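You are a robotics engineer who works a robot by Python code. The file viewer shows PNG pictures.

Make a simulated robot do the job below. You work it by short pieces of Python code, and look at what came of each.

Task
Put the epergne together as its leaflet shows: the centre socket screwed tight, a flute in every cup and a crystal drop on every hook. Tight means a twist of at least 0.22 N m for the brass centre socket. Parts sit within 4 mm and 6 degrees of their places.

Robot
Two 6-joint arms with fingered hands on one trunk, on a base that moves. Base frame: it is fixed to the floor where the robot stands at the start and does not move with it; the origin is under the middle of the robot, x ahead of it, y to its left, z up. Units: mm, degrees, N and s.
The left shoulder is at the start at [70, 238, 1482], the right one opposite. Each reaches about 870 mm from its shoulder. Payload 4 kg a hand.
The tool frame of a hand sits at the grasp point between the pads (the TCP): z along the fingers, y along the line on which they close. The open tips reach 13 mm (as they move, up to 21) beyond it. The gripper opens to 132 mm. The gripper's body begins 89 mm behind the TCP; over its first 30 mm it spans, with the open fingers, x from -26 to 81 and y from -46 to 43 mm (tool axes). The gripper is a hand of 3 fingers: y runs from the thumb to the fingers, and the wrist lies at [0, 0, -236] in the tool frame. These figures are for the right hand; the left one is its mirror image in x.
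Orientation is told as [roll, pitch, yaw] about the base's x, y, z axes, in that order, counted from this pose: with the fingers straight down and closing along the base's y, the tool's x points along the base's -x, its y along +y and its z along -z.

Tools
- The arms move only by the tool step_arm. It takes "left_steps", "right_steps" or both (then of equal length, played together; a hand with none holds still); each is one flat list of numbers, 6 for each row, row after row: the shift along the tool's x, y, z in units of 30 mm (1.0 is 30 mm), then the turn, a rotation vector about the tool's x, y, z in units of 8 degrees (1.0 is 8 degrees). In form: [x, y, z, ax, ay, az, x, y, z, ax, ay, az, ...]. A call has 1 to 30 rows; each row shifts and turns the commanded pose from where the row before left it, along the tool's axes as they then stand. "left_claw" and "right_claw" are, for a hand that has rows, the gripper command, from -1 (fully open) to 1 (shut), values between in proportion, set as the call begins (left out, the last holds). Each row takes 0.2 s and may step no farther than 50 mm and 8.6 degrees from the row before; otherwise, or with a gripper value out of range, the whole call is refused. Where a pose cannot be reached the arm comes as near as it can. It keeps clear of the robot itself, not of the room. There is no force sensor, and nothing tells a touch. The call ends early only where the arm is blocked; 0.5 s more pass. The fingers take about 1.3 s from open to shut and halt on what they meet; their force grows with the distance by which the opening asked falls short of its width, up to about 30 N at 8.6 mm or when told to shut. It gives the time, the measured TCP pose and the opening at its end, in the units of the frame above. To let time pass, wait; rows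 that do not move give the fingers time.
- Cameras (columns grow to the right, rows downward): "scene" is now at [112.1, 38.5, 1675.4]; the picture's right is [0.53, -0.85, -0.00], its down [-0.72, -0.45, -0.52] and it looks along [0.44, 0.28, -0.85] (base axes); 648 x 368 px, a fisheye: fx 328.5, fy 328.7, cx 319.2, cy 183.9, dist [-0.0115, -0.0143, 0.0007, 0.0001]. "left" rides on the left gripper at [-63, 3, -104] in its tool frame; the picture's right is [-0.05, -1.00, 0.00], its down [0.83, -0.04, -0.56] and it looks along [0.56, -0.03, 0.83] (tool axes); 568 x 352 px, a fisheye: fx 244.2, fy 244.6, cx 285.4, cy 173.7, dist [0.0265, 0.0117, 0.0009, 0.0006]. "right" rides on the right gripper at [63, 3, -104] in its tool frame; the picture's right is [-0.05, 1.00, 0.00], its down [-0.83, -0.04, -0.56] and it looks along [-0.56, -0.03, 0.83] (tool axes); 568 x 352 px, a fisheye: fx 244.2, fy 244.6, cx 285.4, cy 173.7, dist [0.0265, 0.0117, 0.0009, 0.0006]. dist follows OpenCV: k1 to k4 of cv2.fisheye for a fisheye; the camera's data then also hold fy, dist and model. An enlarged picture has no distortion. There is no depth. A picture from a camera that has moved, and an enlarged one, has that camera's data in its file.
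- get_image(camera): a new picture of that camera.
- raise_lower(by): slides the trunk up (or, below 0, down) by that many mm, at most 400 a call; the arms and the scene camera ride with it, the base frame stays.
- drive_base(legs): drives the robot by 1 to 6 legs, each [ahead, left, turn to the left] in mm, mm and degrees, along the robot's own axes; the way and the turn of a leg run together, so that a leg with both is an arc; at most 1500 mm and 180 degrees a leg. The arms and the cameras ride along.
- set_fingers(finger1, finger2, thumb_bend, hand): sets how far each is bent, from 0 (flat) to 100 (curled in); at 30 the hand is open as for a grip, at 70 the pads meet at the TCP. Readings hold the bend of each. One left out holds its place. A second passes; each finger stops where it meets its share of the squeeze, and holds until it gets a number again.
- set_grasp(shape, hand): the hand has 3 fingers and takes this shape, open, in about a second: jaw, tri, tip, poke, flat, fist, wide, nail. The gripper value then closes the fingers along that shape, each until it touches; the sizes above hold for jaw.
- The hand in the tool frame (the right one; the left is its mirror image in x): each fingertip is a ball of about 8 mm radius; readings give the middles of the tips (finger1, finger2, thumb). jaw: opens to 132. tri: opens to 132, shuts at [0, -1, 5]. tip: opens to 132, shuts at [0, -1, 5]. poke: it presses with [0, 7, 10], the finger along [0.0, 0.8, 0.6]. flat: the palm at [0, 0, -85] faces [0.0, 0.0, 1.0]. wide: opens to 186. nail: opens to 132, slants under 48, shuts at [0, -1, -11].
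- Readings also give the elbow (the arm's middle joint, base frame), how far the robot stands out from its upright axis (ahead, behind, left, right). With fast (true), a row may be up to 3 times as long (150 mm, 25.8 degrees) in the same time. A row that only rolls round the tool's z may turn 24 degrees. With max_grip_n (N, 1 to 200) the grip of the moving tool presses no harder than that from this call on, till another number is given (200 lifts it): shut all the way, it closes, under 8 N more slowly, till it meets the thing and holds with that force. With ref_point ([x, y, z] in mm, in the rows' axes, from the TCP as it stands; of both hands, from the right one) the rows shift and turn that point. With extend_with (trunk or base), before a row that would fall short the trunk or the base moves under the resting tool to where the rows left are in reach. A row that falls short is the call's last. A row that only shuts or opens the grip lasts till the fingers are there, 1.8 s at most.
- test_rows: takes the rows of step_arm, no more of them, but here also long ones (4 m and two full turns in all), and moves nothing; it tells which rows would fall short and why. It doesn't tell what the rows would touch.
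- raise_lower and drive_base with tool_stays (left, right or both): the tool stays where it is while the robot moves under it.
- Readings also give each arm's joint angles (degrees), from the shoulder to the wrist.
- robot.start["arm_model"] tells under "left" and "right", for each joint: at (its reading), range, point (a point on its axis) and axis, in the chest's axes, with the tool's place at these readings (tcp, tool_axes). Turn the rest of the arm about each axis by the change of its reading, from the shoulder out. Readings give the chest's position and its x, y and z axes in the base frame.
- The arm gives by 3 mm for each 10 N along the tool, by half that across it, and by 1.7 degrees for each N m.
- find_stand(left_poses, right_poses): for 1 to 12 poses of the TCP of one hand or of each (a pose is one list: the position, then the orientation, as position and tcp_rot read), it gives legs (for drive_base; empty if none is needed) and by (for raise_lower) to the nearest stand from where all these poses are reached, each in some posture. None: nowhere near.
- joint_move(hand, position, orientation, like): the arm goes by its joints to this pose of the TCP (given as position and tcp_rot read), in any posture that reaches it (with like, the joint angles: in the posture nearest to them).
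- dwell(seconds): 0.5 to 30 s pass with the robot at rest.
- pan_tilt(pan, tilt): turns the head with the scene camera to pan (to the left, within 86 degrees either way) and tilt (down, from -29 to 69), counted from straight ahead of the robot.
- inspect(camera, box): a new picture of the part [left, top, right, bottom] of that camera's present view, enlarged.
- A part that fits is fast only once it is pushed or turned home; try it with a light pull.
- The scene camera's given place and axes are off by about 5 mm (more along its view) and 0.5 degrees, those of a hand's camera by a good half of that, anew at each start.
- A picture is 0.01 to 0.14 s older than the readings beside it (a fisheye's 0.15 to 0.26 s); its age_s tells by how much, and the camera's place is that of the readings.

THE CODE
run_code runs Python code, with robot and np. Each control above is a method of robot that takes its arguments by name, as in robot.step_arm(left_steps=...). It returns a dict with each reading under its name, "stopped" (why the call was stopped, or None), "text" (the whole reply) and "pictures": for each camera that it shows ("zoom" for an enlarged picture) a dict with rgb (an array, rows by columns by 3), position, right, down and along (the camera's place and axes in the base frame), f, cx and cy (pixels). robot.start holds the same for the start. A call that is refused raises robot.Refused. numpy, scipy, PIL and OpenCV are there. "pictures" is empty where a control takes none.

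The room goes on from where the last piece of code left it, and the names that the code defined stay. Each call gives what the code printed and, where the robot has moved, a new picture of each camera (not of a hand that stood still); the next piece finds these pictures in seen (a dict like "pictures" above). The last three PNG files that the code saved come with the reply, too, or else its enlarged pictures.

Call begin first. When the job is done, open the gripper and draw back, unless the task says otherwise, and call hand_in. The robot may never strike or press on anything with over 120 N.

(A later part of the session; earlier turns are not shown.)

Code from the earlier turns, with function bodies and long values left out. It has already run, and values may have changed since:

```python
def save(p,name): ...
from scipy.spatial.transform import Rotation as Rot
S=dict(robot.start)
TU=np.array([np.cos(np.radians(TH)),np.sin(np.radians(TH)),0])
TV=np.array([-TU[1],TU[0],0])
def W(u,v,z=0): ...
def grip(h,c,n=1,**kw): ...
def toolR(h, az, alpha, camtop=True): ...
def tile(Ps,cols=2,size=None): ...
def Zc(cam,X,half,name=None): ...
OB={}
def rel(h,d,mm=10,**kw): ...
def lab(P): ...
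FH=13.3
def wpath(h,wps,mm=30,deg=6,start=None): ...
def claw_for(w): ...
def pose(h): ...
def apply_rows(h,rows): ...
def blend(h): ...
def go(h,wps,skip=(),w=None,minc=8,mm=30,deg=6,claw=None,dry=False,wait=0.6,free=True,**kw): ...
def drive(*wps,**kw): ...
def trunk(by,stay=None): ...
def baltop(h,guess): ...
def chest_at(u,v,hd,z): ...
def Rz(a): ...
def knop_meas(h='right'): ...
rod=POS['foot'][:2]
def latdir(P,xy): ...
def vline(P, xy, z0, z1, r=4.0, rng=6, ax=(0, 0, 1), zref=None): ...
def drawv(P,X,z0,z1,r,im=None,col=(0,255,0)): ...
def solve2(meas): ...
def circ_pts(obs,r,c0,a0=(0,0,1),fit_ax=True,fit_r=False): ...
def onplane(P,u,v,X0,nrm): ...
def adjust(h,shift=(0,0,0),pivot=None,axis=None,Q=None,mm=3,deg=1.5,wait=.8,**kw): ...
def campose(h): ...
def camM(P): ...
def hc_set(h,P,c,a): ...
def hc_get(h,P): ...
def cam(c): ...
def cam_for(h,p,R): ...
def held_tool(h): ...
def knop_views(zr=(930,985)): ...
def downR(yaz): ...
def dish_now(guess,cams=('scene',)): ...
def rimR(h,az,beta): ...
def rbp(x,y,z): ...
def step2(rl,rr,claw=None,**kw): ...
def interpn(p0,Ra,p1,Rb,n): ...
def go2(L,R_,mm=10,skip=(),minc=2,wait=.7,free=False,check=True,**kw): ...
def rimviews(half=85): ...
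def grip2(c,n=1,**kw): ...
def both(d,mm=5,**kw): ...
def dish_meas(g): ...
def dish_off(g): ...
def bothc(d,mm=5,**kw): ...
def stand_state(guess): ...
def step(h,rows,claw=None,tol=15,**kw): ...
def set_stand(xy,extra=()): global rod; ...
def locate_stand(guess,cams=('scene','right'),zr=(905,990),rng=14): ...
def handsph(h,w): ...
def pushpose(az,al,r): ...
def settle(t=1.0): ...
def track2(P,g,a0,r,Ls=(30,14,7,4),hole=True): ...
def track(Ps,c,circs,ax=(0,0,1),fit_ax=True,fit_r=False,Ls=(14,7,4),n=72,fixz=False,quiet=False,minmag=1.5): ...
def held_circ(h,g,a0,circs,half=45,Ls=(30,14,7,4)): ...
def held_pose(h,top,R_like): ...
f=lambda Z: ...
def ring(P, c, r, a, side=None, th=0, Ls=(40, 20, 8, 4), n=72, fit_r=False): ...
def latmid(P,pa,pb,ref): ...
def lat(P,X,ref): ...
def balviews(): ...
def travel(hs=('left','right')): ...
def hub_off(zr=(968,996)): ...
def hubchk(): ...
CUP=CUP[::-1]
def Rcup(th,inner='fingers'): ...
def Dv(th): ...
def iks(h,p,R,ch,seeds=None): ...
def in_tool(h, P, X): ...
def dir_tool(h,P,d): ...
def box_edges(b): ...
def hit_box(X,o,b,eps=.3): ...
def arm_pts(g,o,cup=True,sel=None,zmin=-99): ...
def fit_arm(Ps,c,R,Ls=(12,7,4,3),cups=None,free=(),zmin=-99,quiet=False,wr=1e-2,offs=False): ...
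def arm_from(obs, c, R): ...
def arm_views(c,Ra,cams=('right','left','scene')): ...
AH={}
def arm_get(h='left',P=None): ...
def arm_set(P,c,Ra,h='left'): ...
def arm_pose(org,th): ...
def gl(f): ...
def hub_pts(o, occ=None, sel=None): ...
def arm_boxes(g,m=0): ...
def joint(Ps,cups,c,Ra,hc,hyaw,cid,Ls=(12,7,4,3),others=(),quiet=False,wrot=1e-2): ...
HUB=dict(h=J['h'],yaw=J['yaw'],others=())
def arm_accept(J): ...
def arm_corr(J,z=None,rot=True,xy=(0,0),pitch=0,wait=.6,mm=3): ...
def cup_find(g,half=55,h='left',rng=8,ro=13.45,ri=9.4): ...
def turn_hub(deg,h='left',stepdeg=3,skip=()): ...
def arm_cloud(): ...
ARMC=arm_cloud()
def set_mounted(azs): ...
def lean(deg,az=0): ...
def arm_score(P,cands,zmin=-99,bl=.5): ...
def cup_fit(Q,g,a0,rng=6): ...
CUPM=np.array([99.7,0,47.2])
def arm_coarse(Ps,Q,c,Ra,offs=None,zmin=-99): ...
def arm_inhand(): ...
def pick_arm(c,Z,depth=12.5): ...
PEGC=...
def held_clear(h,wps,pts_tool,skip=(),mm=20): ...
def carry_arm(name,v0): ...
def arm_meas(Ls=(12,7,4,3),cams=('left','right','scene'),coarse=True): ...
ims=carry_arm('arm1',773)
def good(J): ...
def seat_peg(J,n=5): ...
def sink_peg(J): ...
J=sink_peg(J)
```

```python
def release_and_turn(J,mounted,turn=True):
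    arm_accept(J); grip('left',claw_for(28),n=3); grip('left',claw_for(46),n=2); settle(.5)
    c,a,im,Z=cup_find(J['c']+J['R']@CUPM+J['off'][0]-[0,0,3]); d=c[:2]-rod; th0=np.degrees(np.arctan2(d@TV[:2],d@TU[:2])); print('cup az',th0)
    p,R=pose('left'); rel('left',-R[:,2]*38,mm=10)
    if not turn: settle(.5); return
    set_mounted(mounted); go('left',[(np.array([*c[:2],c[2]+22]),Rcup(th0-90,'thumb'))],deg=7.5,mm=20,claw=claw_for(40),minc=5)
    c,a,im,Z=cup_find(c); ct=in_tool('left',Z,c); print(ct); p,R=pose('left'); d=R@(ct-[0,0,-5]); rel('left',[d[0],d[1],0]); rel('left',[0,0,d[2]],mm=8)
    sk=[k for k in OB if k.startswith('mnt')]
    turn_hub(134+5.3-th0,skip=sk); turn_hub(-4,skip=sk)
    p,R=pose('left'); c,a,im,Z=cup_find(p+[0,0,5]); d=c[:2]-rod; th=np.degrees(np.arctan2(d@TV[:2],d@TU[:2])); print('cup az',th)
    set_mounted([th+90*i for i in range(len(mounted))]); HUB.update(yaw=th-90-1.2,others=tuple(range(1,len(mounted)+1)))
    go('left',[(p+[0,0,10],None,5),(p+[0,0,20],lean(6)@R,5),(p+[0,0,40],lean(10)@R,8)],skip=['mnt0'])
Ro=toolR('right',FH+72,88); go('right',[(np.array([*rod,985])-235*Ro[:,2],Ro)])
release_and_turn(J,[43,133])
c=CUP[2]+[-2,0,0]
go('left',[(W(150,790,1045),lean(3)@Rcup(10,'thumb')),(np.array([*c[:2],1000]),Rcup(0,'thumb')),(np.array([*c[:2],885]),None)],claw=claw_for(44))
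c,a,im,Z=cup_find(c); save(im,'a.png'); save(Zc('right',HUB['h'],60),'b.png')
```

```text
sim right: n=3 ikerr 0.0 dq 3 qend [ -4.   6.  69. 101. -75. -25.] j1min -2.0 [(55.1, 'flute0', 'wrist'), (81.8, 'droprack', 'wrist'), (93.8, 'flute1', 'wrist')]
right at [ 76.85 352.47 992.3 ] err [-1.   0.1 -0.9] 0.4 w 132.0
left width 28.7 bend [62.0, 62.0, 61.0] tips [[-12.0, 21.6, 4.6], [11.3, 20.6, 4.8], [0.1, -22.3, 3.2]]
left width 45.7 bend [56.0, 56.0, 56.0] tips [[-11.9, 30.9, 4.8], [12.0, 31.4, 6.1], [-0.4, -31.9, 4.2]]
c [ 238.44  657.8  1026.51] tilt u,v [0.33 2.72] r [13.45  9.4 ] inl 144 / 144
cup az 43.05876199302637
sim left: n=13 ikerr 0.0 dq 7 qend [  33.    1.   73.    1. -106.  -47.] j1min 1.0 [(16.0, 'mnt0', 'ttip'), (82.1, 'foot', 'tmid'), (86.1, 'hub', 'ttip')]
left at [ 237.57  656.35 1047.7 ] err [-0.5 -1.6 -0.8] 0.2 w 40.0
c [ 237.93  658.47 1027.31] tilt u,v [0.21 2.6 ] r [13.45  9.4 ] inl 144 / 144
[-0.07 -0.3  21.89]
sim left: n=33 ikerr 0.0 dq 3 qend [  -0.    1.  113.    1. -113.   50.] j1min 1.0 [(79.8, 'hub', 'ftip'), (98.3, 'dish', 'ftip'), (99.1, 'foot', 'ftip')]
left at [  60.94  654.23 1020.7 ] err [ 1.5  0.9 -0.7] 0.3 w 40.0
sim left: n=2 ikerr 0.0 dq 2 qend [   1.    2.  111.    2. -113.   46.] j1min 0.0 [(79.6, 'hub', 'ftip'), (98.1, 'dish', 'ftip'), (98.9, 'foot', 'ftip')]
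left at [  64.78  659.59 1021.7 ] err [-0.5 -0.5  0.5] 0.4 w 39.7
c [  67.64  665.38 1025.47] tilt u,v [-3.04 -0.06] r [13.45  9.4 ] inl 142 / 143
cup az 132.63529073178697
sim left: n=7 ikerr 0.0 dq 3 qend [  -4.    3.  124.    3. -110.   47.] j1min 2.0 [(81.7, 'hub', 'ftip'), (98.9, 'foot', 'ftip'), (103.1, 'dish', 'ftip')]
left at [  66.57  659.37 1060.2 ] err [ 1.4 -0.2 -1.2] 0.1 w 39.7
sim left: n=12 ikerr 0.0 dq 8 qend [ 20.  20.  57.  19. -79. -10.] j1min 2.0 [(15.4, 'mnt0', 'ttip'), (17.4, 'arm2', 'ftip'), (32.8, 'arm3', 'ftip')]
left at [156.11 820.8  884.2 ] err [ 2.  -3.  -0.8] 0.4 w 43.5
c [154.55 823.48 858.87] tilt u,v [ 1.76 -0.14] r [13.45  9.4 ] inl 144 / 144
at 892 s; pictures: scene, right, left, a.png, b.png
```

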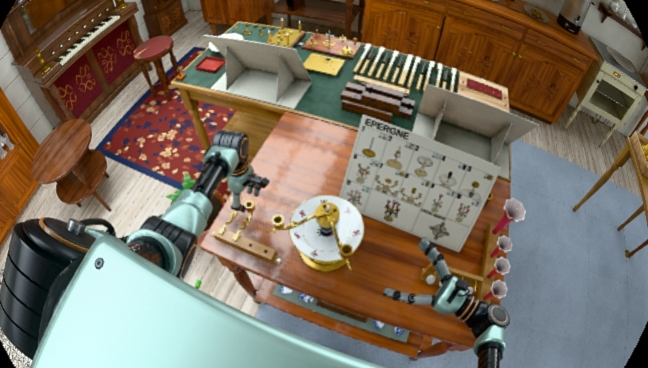

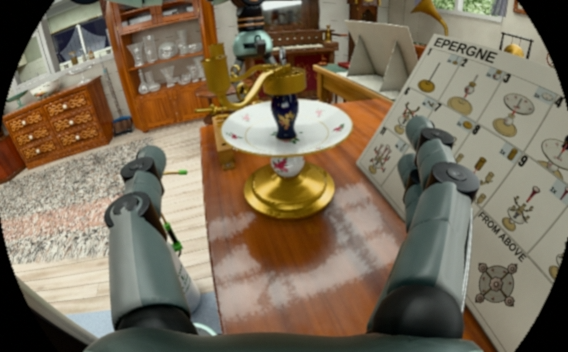

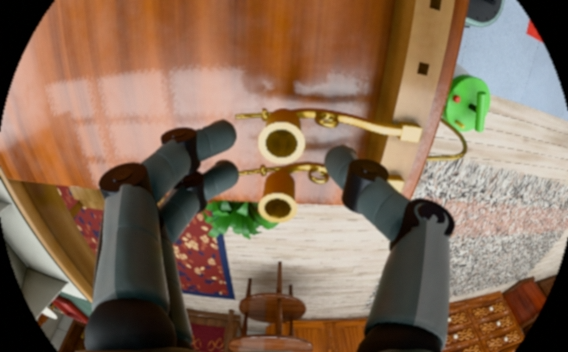

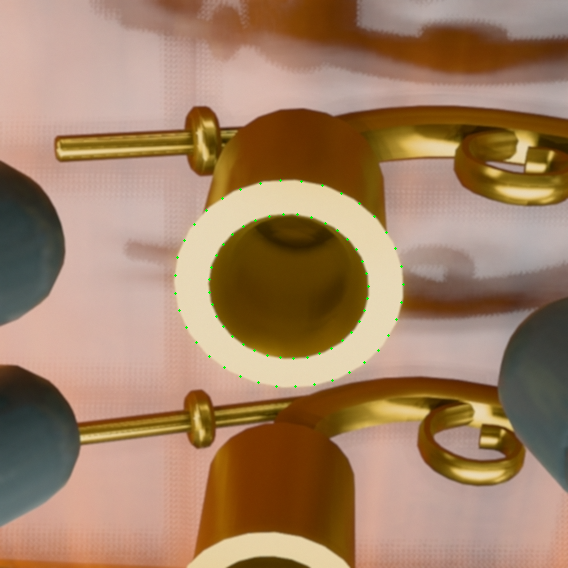

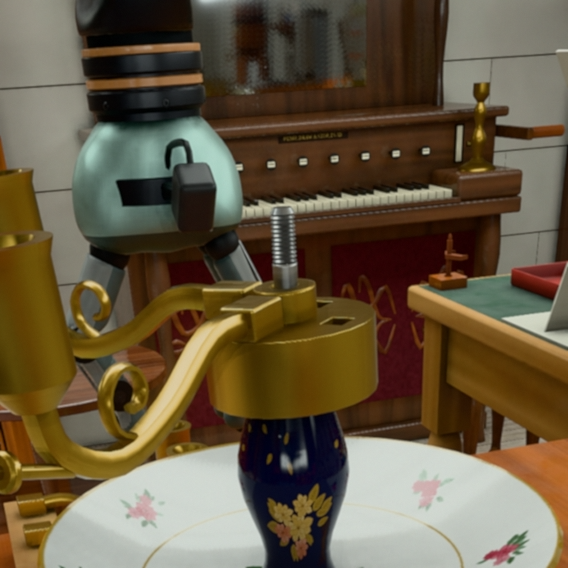

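```python
ims=pick_arm(c,Z); ims+=carry_arm('arm2',823); save(tile(ims,4,300),'b.png'); J=arm_meas()
```

```text
c [154.8  822.53 859.29] tilt u,v [ 1.78 -0.16] r [13.45  9.4 ] inl 144 / 144
cup in tool [ -0.7    0.26 -13.97]
left width 19.5 bend [66.0, 67.0, 64.0] tips [[-11.4, 15.2, 4.5], [12.1, 13.7, 3.2], [-0.5, -16.7, 2.8]]
cup in tool [ -1.6    1.29 -12.63]
org [ 51.67 822.69 815.38] yaw -0.19 pitch(cup up) -2.84 roll 0.34 inl 111 / 118 {} 
  in-hand change [-0.83  0.51  1.95] [ 0.35  0.99 -0.19] t 898.0 w 19.5
org [ 54.09 823.43 827.76] yaw -0.1 pitch(cup up) -1.91 roll 0.07 inl 99 / 110 {} 
  in-hand change [ 0.41 -0.01 -2.38] [-0.23 -0.94 -0.05] t 900.0 w 18.6
org [ 55.83 824.3  853.32] yaw -0.89 pitch(cup up) -1.48 roll 1.0 inl 114 / 120 {} 
  in-hand change [ 0.96  1.34 -0.07] [ 0.94 -0.18 -0.66] t 902.1 w 18.2
held clearance [(6.5, 'hub'), (10.0, 'foot'), (17.2, 'armrack')]
sim left: n=16 ikerr 0.0 dq 6 qend [  31.    1.   76.    1. -106.   42.] j1min 1.0 [(49.9, 'arm3', 'ftip'), (79.8, 'foot', 'tbase'), (87.4, 'hub', 'tmid')]
left at [ 236.86  654.67 1052.5 ] err [ 0.3 -1.4 -0.7] 0.2 w 18.1
org [ 163.05  589.12 1016.  ] yaw 40.99 pitch(cup up) 0.54 roll 0.51 inl 106 / 125 {} 
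  in-hand change [ 0.33  0.61 -1.26] [ 0.55 -0.58 -0.16] t 906.4 w 18.1
hub [149.27 575.49 983.93] yaw 41.09 tilt [ 0.5 -2.1] offs [-1.6 -1.2 -0.   0.3  0.6  0.5  1.3  0.5 -0.5] inl [(65, 79, 65, 94), (67, 91, 85, 95), (80, 88, 106, 108), (90, 127, 45, 94)]
peg tip in hole frame (out,left,up) [ 2.3   0.53 10.34] yaw -0.15 pitch -0.94 roll 1.87
  in-hand change [ 0.07  0.03 -0.15] [-0.07 -0.11 -0.05] t 906.4 w 18.1
at 906 s; pictures: scene, left, b.png, a.png
```

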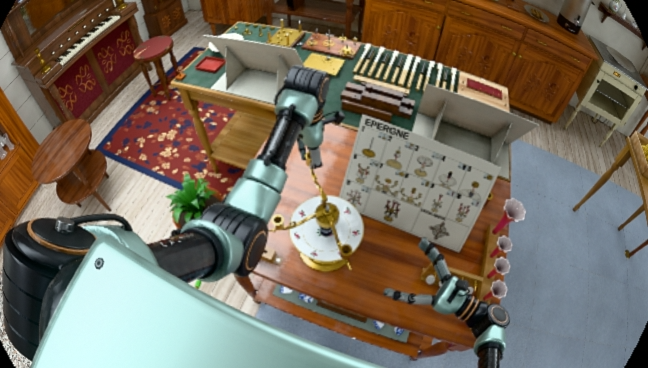

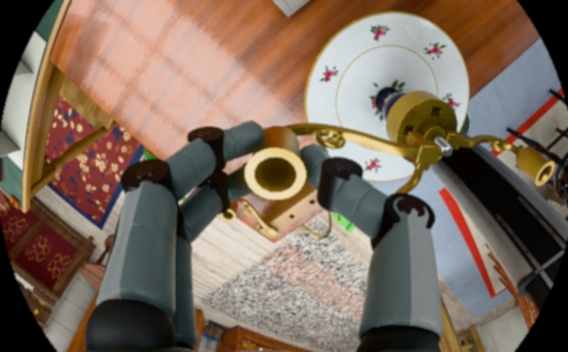

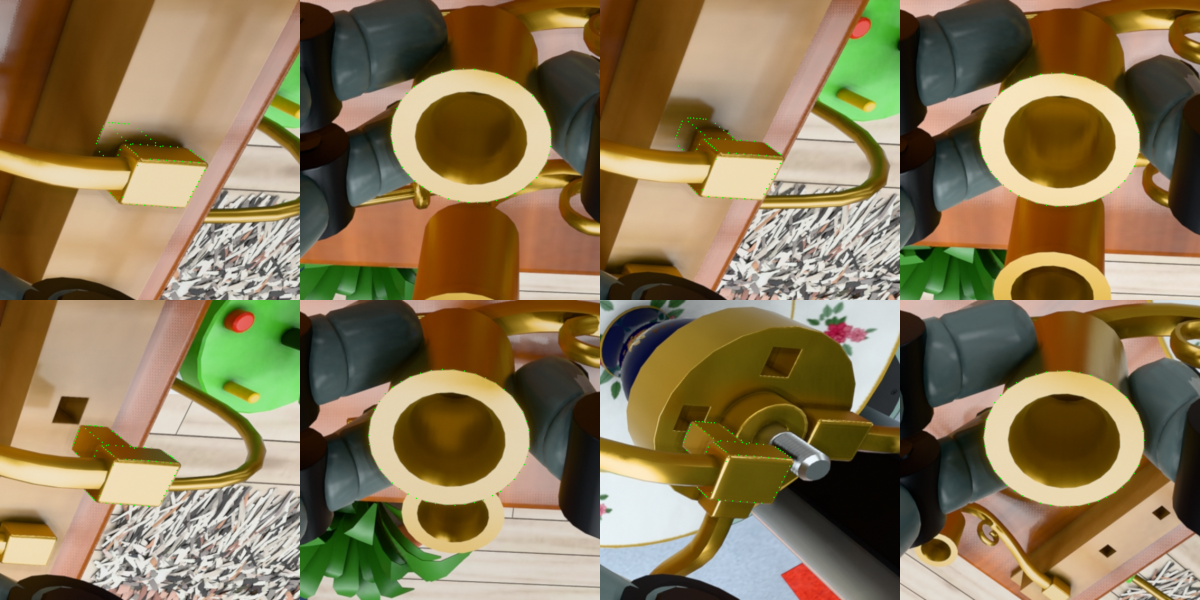

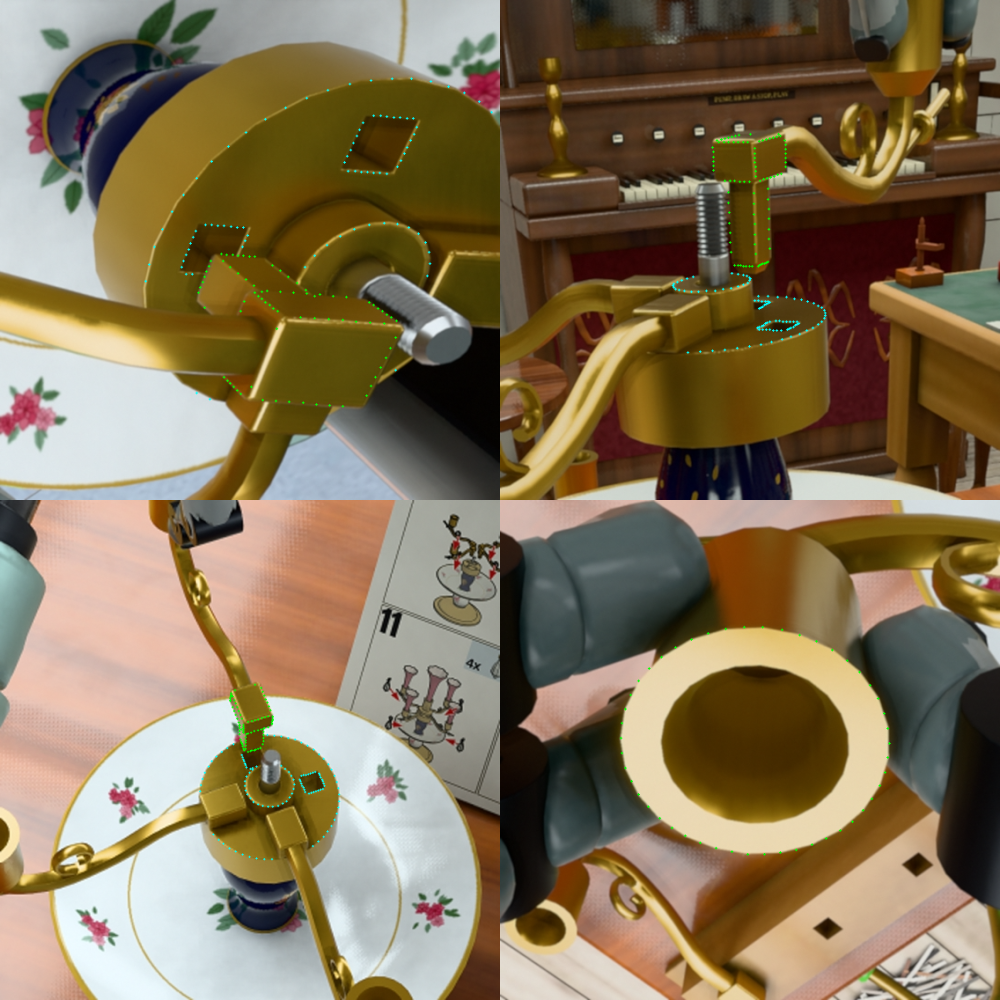

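```python
J=seat_peg(J,5)
if J['tip'][2]<1.0 and np.abs(J['tip'][:2]).max()<1.2: J=sink_peg(J)
```

```text
hub [149.2  575.7  984.48] yaw 41.32 tilt [ 0.3 -2.3] offs [-1.2 -0.6  0.6  0.3  0.1  0.   0.9  0.5 -0.7] inl [(60, 79, 51, 85), (50, 73, 81, 90), (76, 82, 106, 107), (92, 127, 51, 85)]
peg tip in hole frame (out,left,up) [ 1.24 -0.06  1.82] yaw -0.31 pitch 0.8 roll -0.06
  in-hand change [ 0.11  0.61 -1.62] [-0.37 -0.86 -0.42] t 907.7 w 17.8
hub [149.09 575.96 984.24] yaw 41.42 tilt [ 0.6 -1.9] offs [-1.6 -0.5  0.2  0.6  0.2  0.1  1.   0.2 -0.3] inl [(66, 80, 58, 79), (49, 71, 82, 89), (71, 82, 104, 106), (88, 128, 33, 79)]
peg tip in hole frame (out,left,up) [ 1.12 -0.22  1.74] yaw -0.34 pitch 0.83 roll -1.27
  in-hand change [ 0.67 -0.28 -1.81] [-0.68 -1.11 -0.06] t 908.8 w 18.1
hub [149.7  576.21 983.98] yaw 41.31 tilt [ 0.6 -2.3] offs [-1.4  0.3  0.8  0.2 -0.2  0.1  1.1 -0.1 -0.9] inl [(69, 80, 56, 83), (52, 70, 70, 81), (72, 75, 104, 105), (97, 128, 49, 83)]
peg tip in hole frame (out,left,up) [-1.37 -0.85  0.94] yaw 0.02 pitch -1.31 roll -0.23
  in-hand change [ 0.15 -0.13  1.41] [-0.43  0.66 -0.14] t 909.9 w 18.3
hub [149.12 575.45 984.31] yaw 41.27 tilt [ 0.2 -2.3] offs [-1.4  0.   0.3  0.3 -0.6  0.4  1.1  0.6 -0.7] inl [(70, 79, 67, 92), (48, 65, 81, 94), (75, 81, 98, 99), (88, 127, 48, 92)]
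peg tip in hole frame (out,left,up) [-0.61  0.39  3.42] yaw -0.14 pitch -0.2 roll -0.01
  in-hand change [-0.43  0.24  0.2 ] [-0.32  0.24 -0.27] t 911.0 w 18.3
hub [149.32 575.78 984.15] yaw 41.58 tilt [ 0.6 -2.1] offs [-1.1  0.4  0.1  0.2 -0.7  0.5  0.9  0.3 -0.6] inl [(68, 79, 53, 78), (57, 69, 67, 81), (70, 81, 98, 100), (95, 127, 34, 78)]
peg tip in hole frame (out,left,up) [0.19 0.03 0.11] yaw -0.37 pitch -0.16 roll -0.43
  in-hand change [ 0.19 -0.19 -0.58] [-0.12 -0.31  0.13] t 912.2 w 18.8
hub [149.32 575.93 984.01] yaw 41.56 tilt [ 0.5 -2.4] offs [-1.4 -0.5  0.2  0.5  0.3  0.3  0.9  0.2 -0.5] inl [(49, 59, 60, 81), (37, 55, 69, 81), (50, 57, 96, 98), (77, 107, 40, 81)]
peg tip in hole frame (out,left,up) [-0.26  0.01 -7.23] yaw -0.31 pitch -0.59 roll -0.26
  in-hand change [-0.19 -0.08  0.56] [-0.05  0.36 -0.03] t 914.4 w 18.3
hub [149.56 575.76 984.14] yaw 41.67 tilt [ 0.4 -2.1] offs [-1.  -0.5  0.3  0.3  0.3  0.3  0.7  0.2 -0.6] inl [(44, 53, 66, 84), (31, 43, 67, 81), (38, 44, 98, 98), (75, 101, 40, 84)]
peg tip in hole frame (out,left,up) [ -0.52  -0.03 -13.88] yaw -0.07 pitch 0.06 roll 0.07
  in-hand change [ 0.29 -0.2  -0.83] [ 0.42 -0.49  0.3 ] t 916.1 w 18.4
hub [149.06 575.12 984.18] yaw 41.53 tilt [ 0.3 -2.1] offs [-1.  -0.2 -0.4  0.2 -0.6  0.5  0.8  0.8 -0.1] inl [(39, 51, 72, 90), (30, 39, 68, 79), (38, 39, 97, 97), (74, 99, 44, 90)]
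peg tip in hole frame (out,left,up) [ -0.09  -0.19 -20.06] yaw 0.04 pitch -0.47 roll -0.21
  in-hand change [-0.2  -0.52  1.2 ] [-0.31  0.63  0.09] t 917.7 w 17.8
at 918 s; pictures: scene, left, a.png
```

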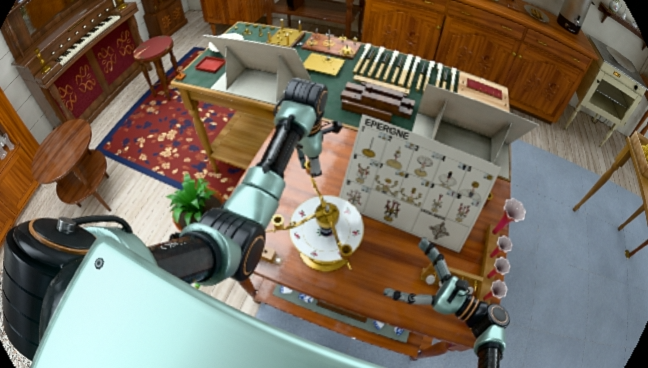

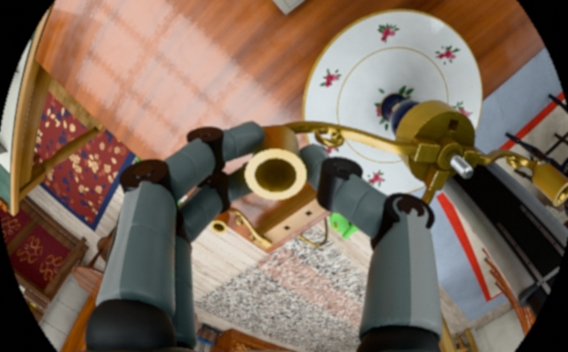

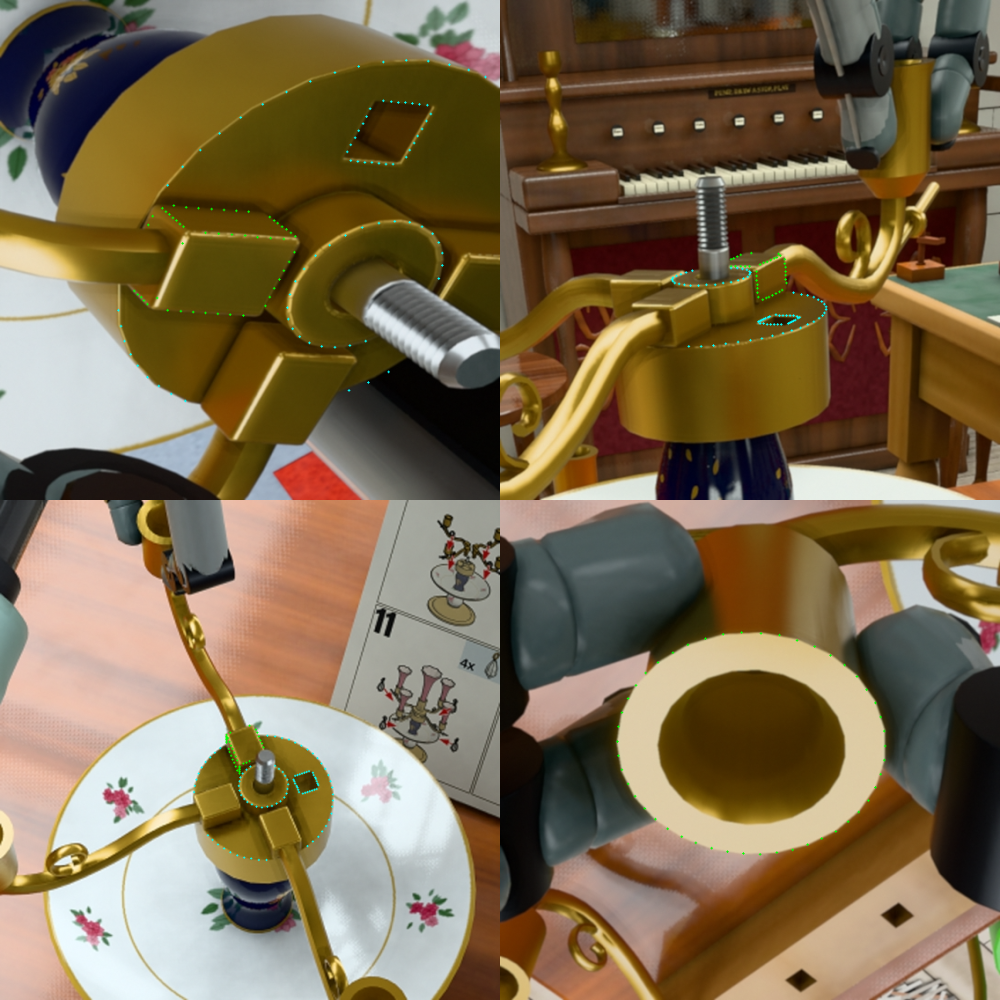

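```python
rel('left',[0,0,-.8])
release_and_turn(J,[42,132,222])
c=CUP[3]+[-2,0,0]
go('left',[(W(150,820,1045),lean(3)@Rcup(10,'thumb')),(np.array([*c[:2],1000]),Rcup(0,'thumb')),(np.array([*c[:2],885]),None)],claw=claw_for(44))
c,a,im,Z=cup_find(c); save(im,'a.png'); save(Zc('right',HUB['h'],60),'b.png')
```

```text
left width 28.9 bend [62.0, 62.0, 61.0] tips [[-12.2, 20.3, 5.1], [11.8, 22.3, 5.1], [-0.7, -23.3, 4.1]]
left width 46.4 bend [56.0, 56.0, 56.0] tips [[-11.9, 31.5, 5.1], [12.4, 31.1, 4.7], [0.2, -31.8, 3.3]]
c [ 237.88  654.93 1030.58] tilt u,v [-1.07  1.61] r [13.45  9.4 ] inl 144 / 144
cup az 42.2280408086669
sim left: n=13 ikerr 0.0 dq 7 qend [  33.    1.   74.    1. -106.  -48.] j1min 1.0 [(19.2, 'mnt0', 'ftip'), (77.0, 'foot', 'tmid'), (82.5, 'hub', 'ttip')]
left at [ 237.28  653.85 1052.6 ] err [-0.3 -1.2  0. ] 0.3 w 39.2
c [ 237.09  658.3  1030.64] tilt u,v [-1.13  1.35] r [13.45  9.4 ] inl 144 / 144
[ 1.75 -1.56 22.46]
sim left: n=33 ikerr 0.0 dq 3 qend [   0.    0.  114.    0. -114.   50.] j1min 0.0 [(80.6, 'hub', 'ftip'), (98.3, 'foot', 'ftip'), (101.8, 'dish', 'ftip')]
left at [  60.44  653.83 1024.3 ] err [ 1.3  1.8 -0.8] 0.3 w 39.4
sim left: n=2 ikerr 0.0 dq 2 qend [   1.    2.  112.    2. -114.   46.] j1min 1.0 [(80.6, 'hub', 'ftip'), (98.4, 'foot', 'ftip'), (101.7, 'dish', 'ftip')]
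left at [  65.63  659.28 1025.4 ] err [0.8 0.5 0.5] 0.3 w 39.2
c [  69.35  663.08 1031.24] tilt u,v [ 4.21 -0.26] r [13.45  9.4 ] inl 33 / 58
cup az 132.77967814908794
sim left: n=7 ikerr 1.5 dq 3 qend [  -3.    3.  124.    3. -111.   47.] j1min 2.0 [(82.8, 'hub', 'ftip'), (98.6, 'foot', 'ftip'), (106.7, 'dish', 'ftip')]
left at [  65.93  660.14 1063.2 ] err [ 0.7  1.3 -1.8] 0.1 w 39.2
sim left: n=14 ikerr 0.0 dq 8 qend [ 23.  24.  49.  23. -76. -16.] j1min 3.0 [(17.3, 'arm3', 'ftip'), (18.7, 'mnt0', 'ttip'), (67.1, 'armrack', 'ttip')]
left at [155.6  875.59 883.9 ] err [ 0.2  1.3 -1.1] 0.4 w 43.0
c [153.13 873.35 859.01] tilt u,v [ 1.83 -0.47] r [13.45  9.4 ] inl 144 / 144
at 945 s; pictures: scene, left, a.png, b.png
```

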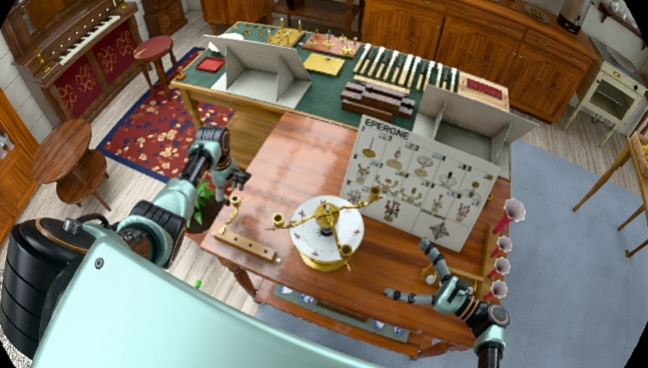

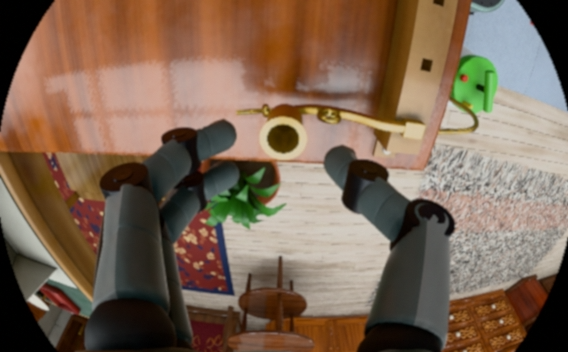

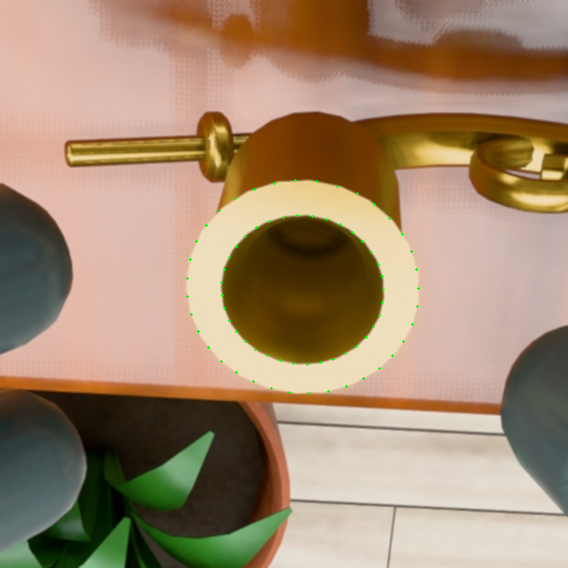

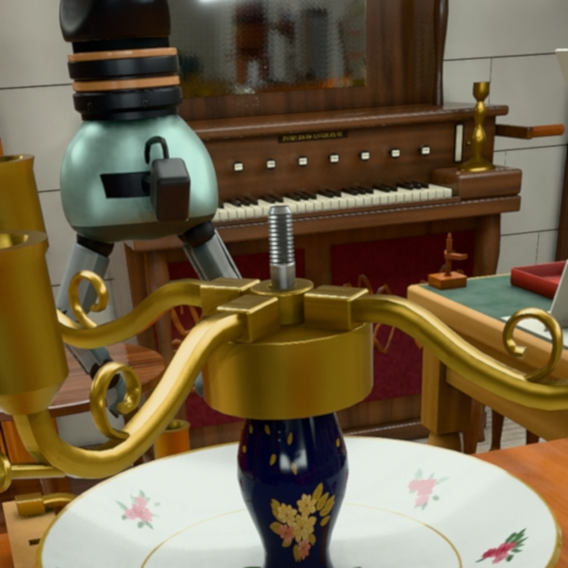

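```python
ims=pick_arm(c,Z); ims+=carry_arm('arm3',873); save(tile(ims,4,300),'b.png'); J=arm_meas()
```

```text
c [155.24 873.05 858.79] tilt u,v [ 1.71 -0.26] r [13.45  9.4 ] inl 143 / 144
cup in tool [  0.9    1.4  -12.03]
left width 19.3 bend [68.0, 66.0, 64.0] tips [[-12.4, 12.1, 3.2], [12.1, 14.9, 3.7], [-0.6, -17.1, 3.6]]
cup in tool [  1.17   0.92 -13.16]
org [ 52.77 872.57 817.36] yaw 0.38 pitch(cup up) -2.76 roll -0.32 inl 104 / 116 {} 
  in-hand change [-0.75 -1.02  1.71] [-0.33  0.91  0.38] t 951.2 w 19.2
org [ 52.62 873.86 829.98] yaw 1.34 pitch(cup up) -3.55 roll 0.72 inl 101 / 113 {} 
  in-hand change [-0.24 -0.89  0.37] [0.99 0.72 1.01] t 953.1 w 18.4
org [ 57.16 873.38 852.13] yaw 1.93 pitch(cup up) -0.64 roll 1.48 inl 111 / 121 {} 
  in-hand change [ 2.21 -0.96 -4.45] [ 0.67 -2.6   0.6 ] t 955.3 w 17.4
held clearance [(5.0, 'hub'), (8.9, 'foot'), (15.5, 'armrack')]
sim left: n=18 ikerr 0.0 dq 6 qend [  32.    0.   75.    1. -106.   40.] j1min 0.0 [(79.6, 'foot', 'tbase'), (87.0, 'hub', 'tmid'), (94.2, 'armrack', 'ttip')]
left at [ 238.34  652.68 1051.5 ] err [ 0.3 -0.2 -1.5] 0.3 w 17.4
org [ 163.28  589.18 1016.03] yaw 41.53 pitch(cup up) 0.6 roll -0.49 inl 111 / 120 {} 
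  in-hand change [ 0.4  -0.67 -1.21] [-0.5  -0.68  0.22] t 960.4 w 17.4
hub [149.39 577.29 983.83] yaw 40.04 tilt [ 2.2 -1.1] offs [-1.8 -1.4  0.8  0.1  2.2  0.8  1.6 -0.7 -1.6] inl [(68, 79, 51, 59), (67, 90, 32, 36), (79, 88, 73, 75), (84, 127, 24, 59)]
peg tip in hole frame (out,left,up) [ 1.65 -0.59  9.5 ] yaw 1.43 pitch -1.78 roll -1.02
  in-hand change [ 0.04 -0.03 -0.05] [-0.14 -0.03 -0.05] t 960.4 w 17.4
at 960 s; pictures: scene, left, b.png, a.png
```

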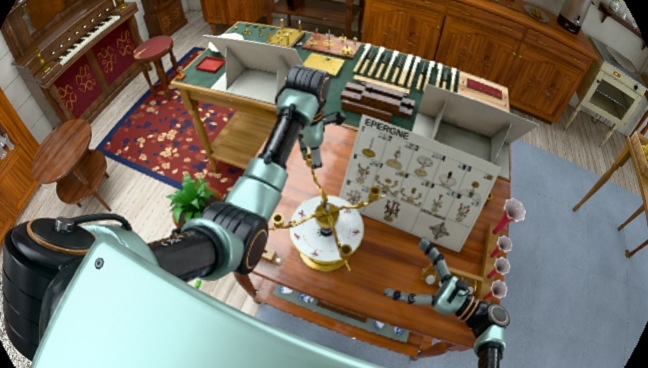

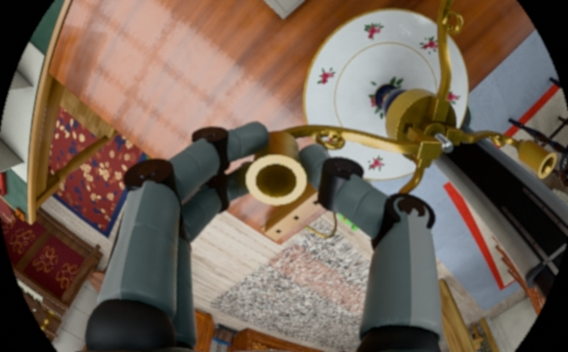

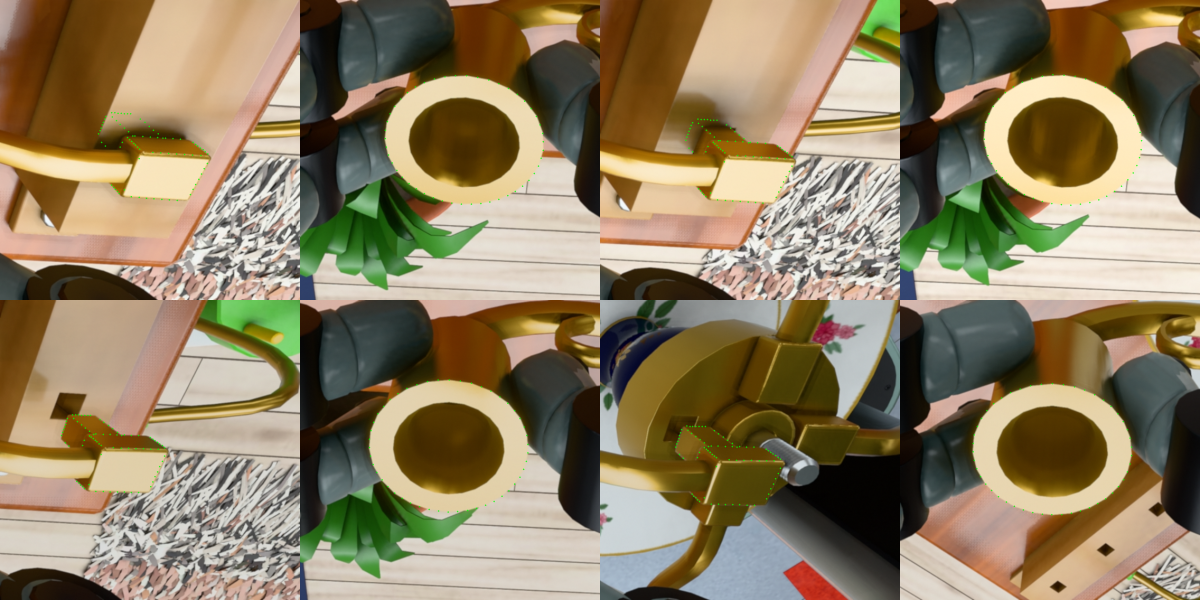

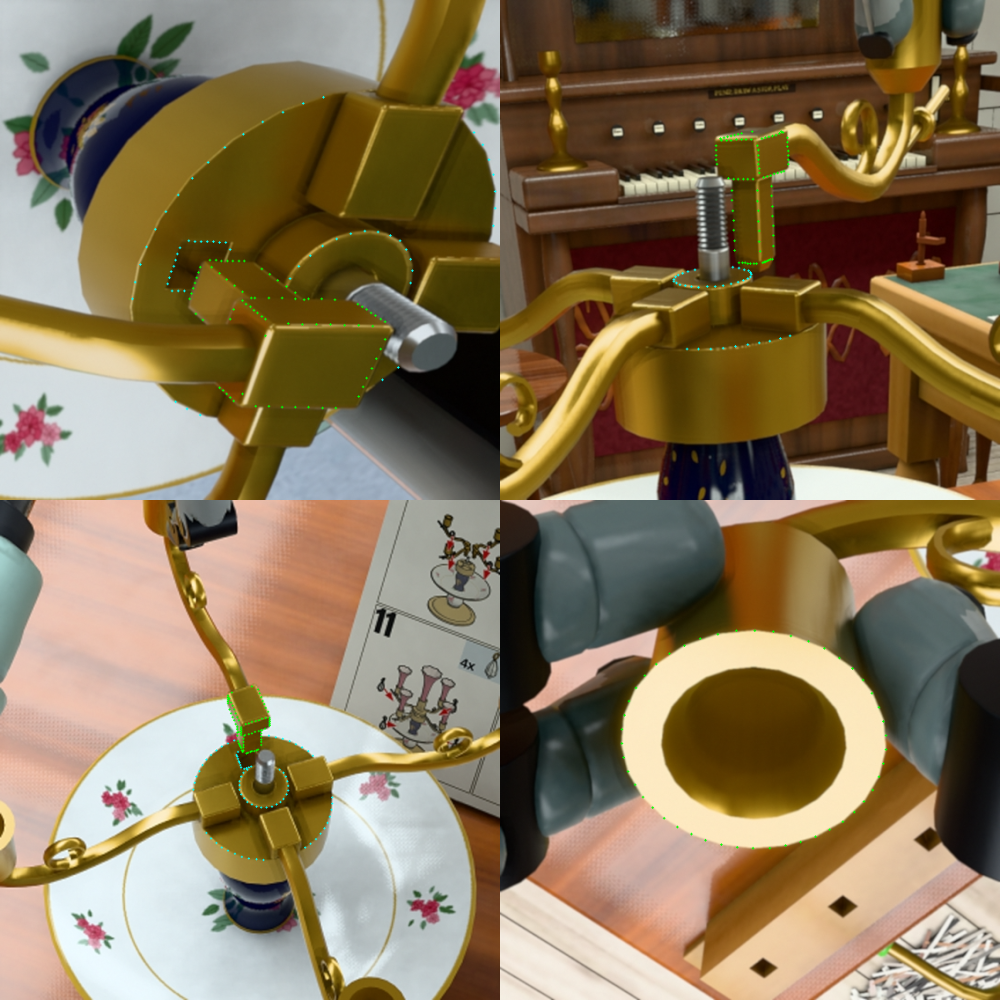

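```python
J=seat_peg(J,5)
```

```text
hub [148.77 575.8  984.36] yaw 40.14 tilt [ 1.6 -1.2] offs [-1.6 -0.4  0.2  0.1 -0.   0.8  1.6  0.5 -0.9] inl [(62, 79, 54, 59), (47, 69, 35, 36), (75, 83, 73, 73), (87, 127, 32, 59)]
peg tip in hole frame (out,left,up) [-0.31 -0.02  4.19] yaw 0.13 pitch 0.21 roll 0.43
  in-hand change [-0.03 -0.07  0.01] [0.05 0.04 0.08] t 961.8 w 17.4
hub [149.14 575.71 984.03] yaw 40.21 tilt [ 1.5 -1.6] offs [-0.7  0.2 -0.5 -0.4 -0.8  1.3  1.1  0.6 -0.8] inl [(69, 79, 45, 50), (45, 64, 35, 36), (72, 81, 72, 73), (85, 127, 23, 50)]
peg tip in hole frame (out,left,up) [-0.33 -0.36  1.88] yaw 0.13 pitch -0.62 roll 0.61
  in-hand change [-0.06 -0.06  0.09] [0.08 0.07 0.08] t 962.8 w 17.4
hub [148.56 574.75 984.67] yaw 37.24 tilt [ 1.4 -1.4] offs [-1.1  0.4 -0.1 -0.  -1.9  1.1  1.1  1.5 -1. ] inl [(58, 65, 52, 58), (46, 58, 33, 35), (57, 69, 60, 64), (77, 113, 28, 58)]
peg tip in hole frame (out,left,up) [-0.54  1.05 -1.2 ] yaw 3.02 pitch -0.24 roll 0.19
  in-hand change [-0.05  0.29 -0.07] [ 0.18  0.   -0.07] t 963.7 w 17.4
in the hole
at 964 s; pictures: scene, left, a.png
```

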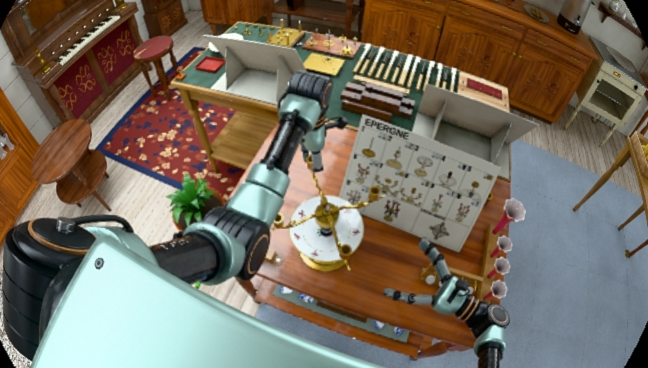

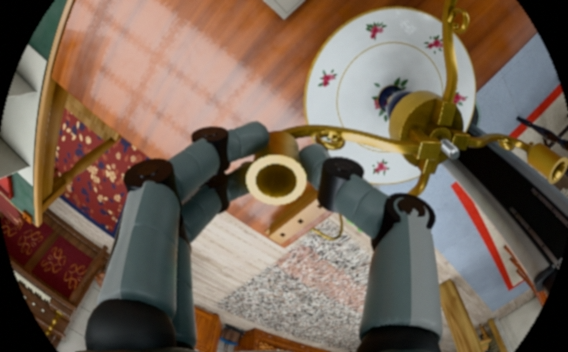

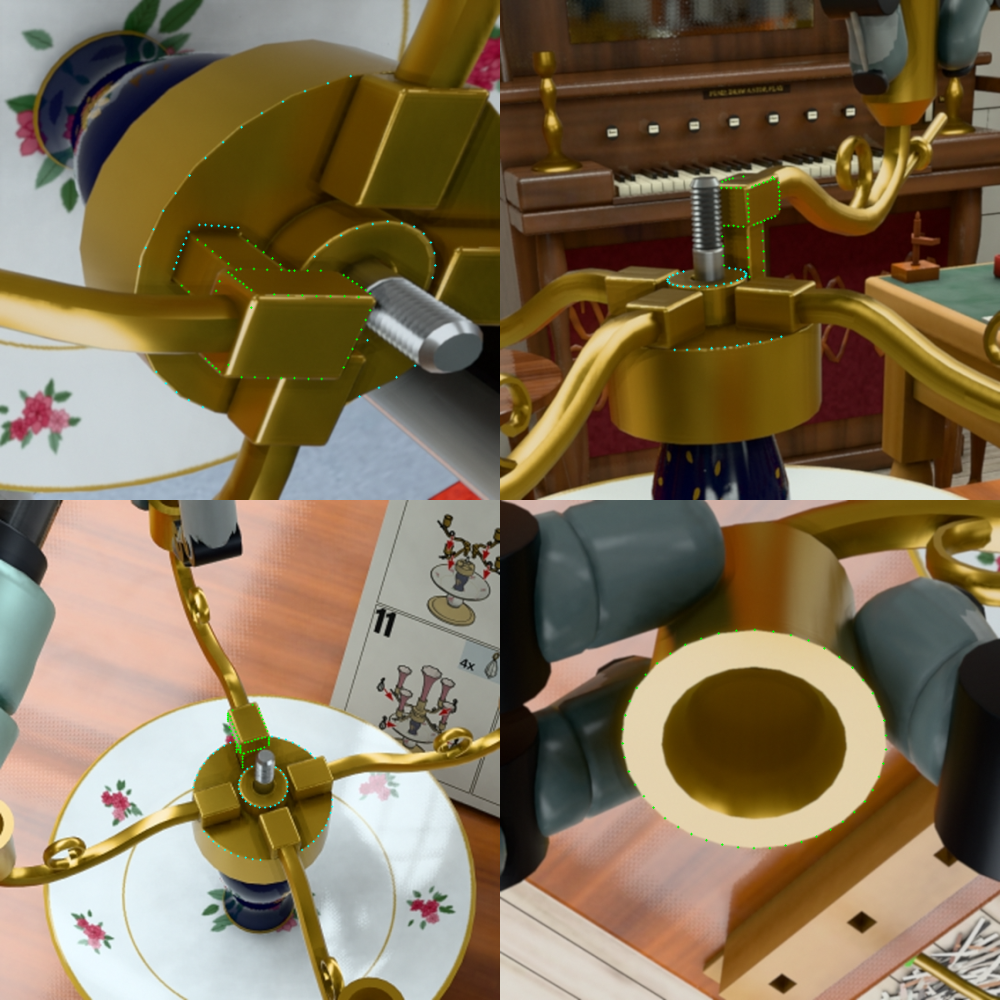

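```python
ax=J['RH'][:,2]; arm_set(J['Vs'][0],J['c']+J['off'][0],J['R']); HUB['yaw']=40.2
for dz in (7,7,6.3):
    rel('left',-ax*dz,mm=2); settle(.5); J=arm_meas(); arm_set(J['Vs'][0],J['c']+J['off'][0],J['R'])
    if abs(np.degrees(np.arcsin(J['Rr'][2,0])))>2.2: break
```

```text
hub [149.2  575.66 984.26] yaw 44.78 tilt [ 1.5 -1.6] offs [-0.9  0.9 -0.7  0.  -1.1  1.1  0.9  0.3 -0.4] inl [(46, 57, 40, 47), (39, 49, 33, 36), (50, 54, 70, 71), (86, 105, 35, 47)]
peg tip in hole frame (out,left,up) [-0.45 -1.25 -8.27] yaw -4.3 pitch -0.17 roll -0.07
  in-hand change [ 0.05 -0.35 -0.12] [-0.33 -0.07  0.06] t 965.4 w 17.4
hub [149.35 575.22 984.69] yaw 38.31 tilt [ 1.4 -1.7] offs [-0.6  0.4  0.3 -0.3 -0.9  0.6  0.9  0.5 -1. ] inl [(43, 55, 44, 54), (27, 39, 32, 35), (42, 47, 63, 63), (66, 103, 25, 54)]
peg tip in hole frame (out,left,up) [ -0.61   0.91 -12.92] yaw 2.17 pitch -0.97 roll 0.0
  in-hand change [-0.42 -0.23  1.28] [-0.08  0.73  0.12] t 967.0 w 17.4
hub [148.63 574.65 984.75] yaw 40.52 tilt [ 1.1 -1.3] offs [-0.8  0.  -1.1  0.1 -0.9  0.7  0.7  0.9  0.4] inl [(38, 51, 46, 56), (17, 21, 31, 36), (35, 38, 63, 63), (63, 99, 30, 56)]
peg tip in hole frame (out,left,up) [ -0.3   -0.24 -20.32] yaw -0.34 pitch -0.08 roll -0.04
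  in-hand change [ 0.3   0.61 -0.83] [ 0.26 -0.5  -0.27] t 968.8 w 17.4
at 969 s; pictures: scene, left, a.png
```

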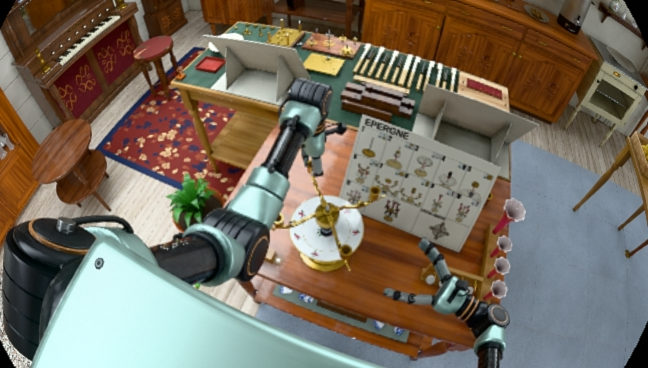

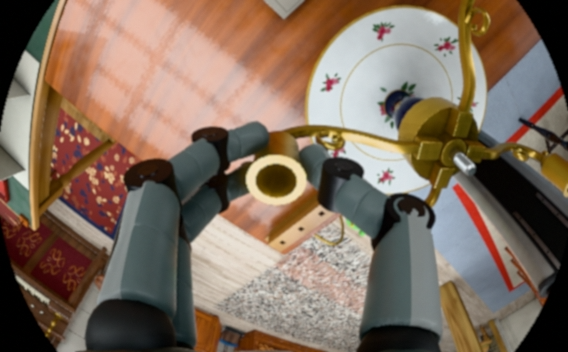

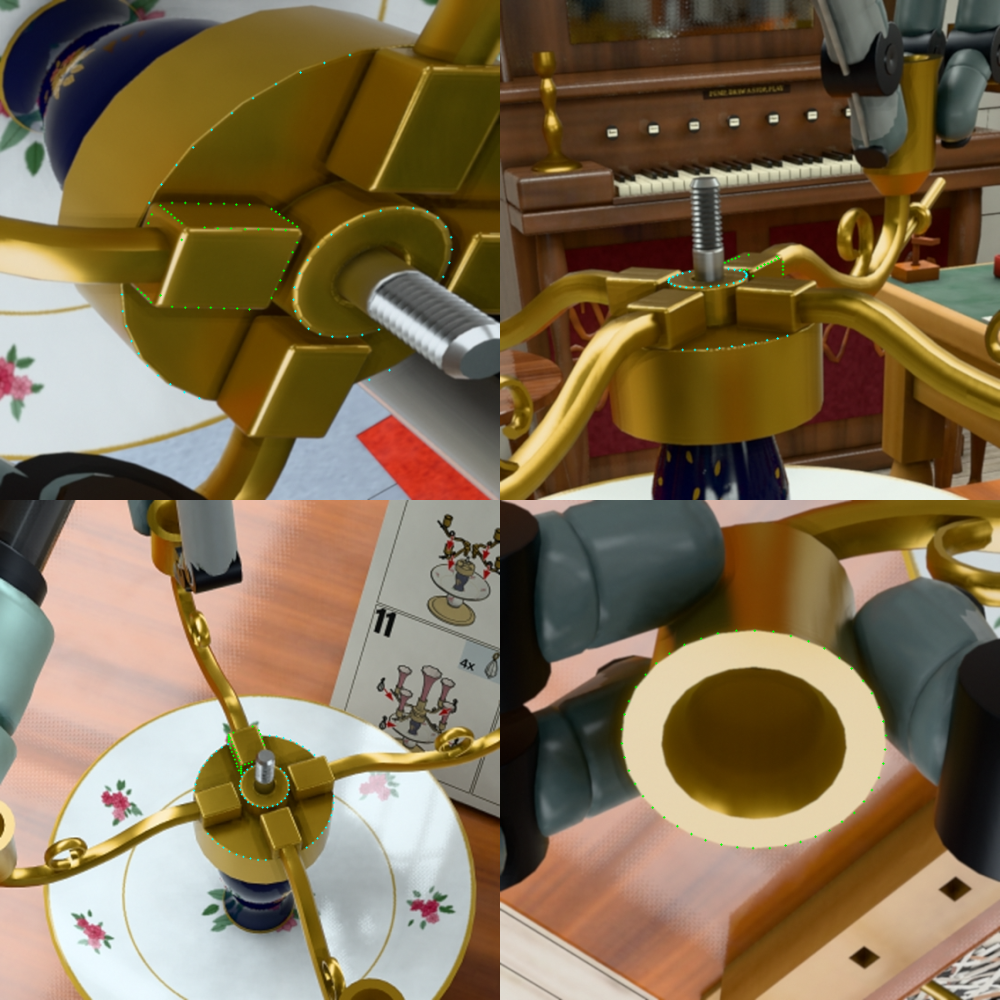

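```python
rel('left',[0,0,-2],mm=1); HUB['yaw']=40.2
grip('left',claw_for(28),n=3); grip('left',claw_for(50),n=2); settle(.5)
p,R=pose('left'); go('left',[(p-R[:,2]*40,None,10),(p+[0,0,60],lean(8)@R)],skip=[])
set_mounted([41,131,221,311])
Za=Zc('right',[*rod,985],28); Zb=Zc('left',[*rod,985],45); Zs_=Zc('scene',[*rod,990],70)
save(tile([Za,Zb]),'a.png'); save(Zs_,'b.png')
```

```text
left width 27.6 bend [63.0, 62.0, 62.0] tips [[-11.8, 19.4, 4.8], [11.3, 21.6, 4.2], [-0.4, -21.6, 3.8]]
left width 49.1 bend [55.0, 55.0, 55.0] tips [[-11.8, 32.4, 4.4], [12.0, 33.5, 4.6], [-0.5, -34.0, 3.6]]
sim left: n=6 ikerr 0.0 dq 6 qend [  26.   -0.   89.   -1. -104.   38.] j1min -0.0 [(56.3, 'foot', 'tbase'), (59.7, 'hub', 'ttip'), (77.9, 'mnt2', 'tmid')]
left at [ 238.63  649.11 1081.2 ] err [ 0.7 -0.9 -0.4] 0.3 w 49.4
at 975 s; pictures: scene, left, a.png, b.png
```

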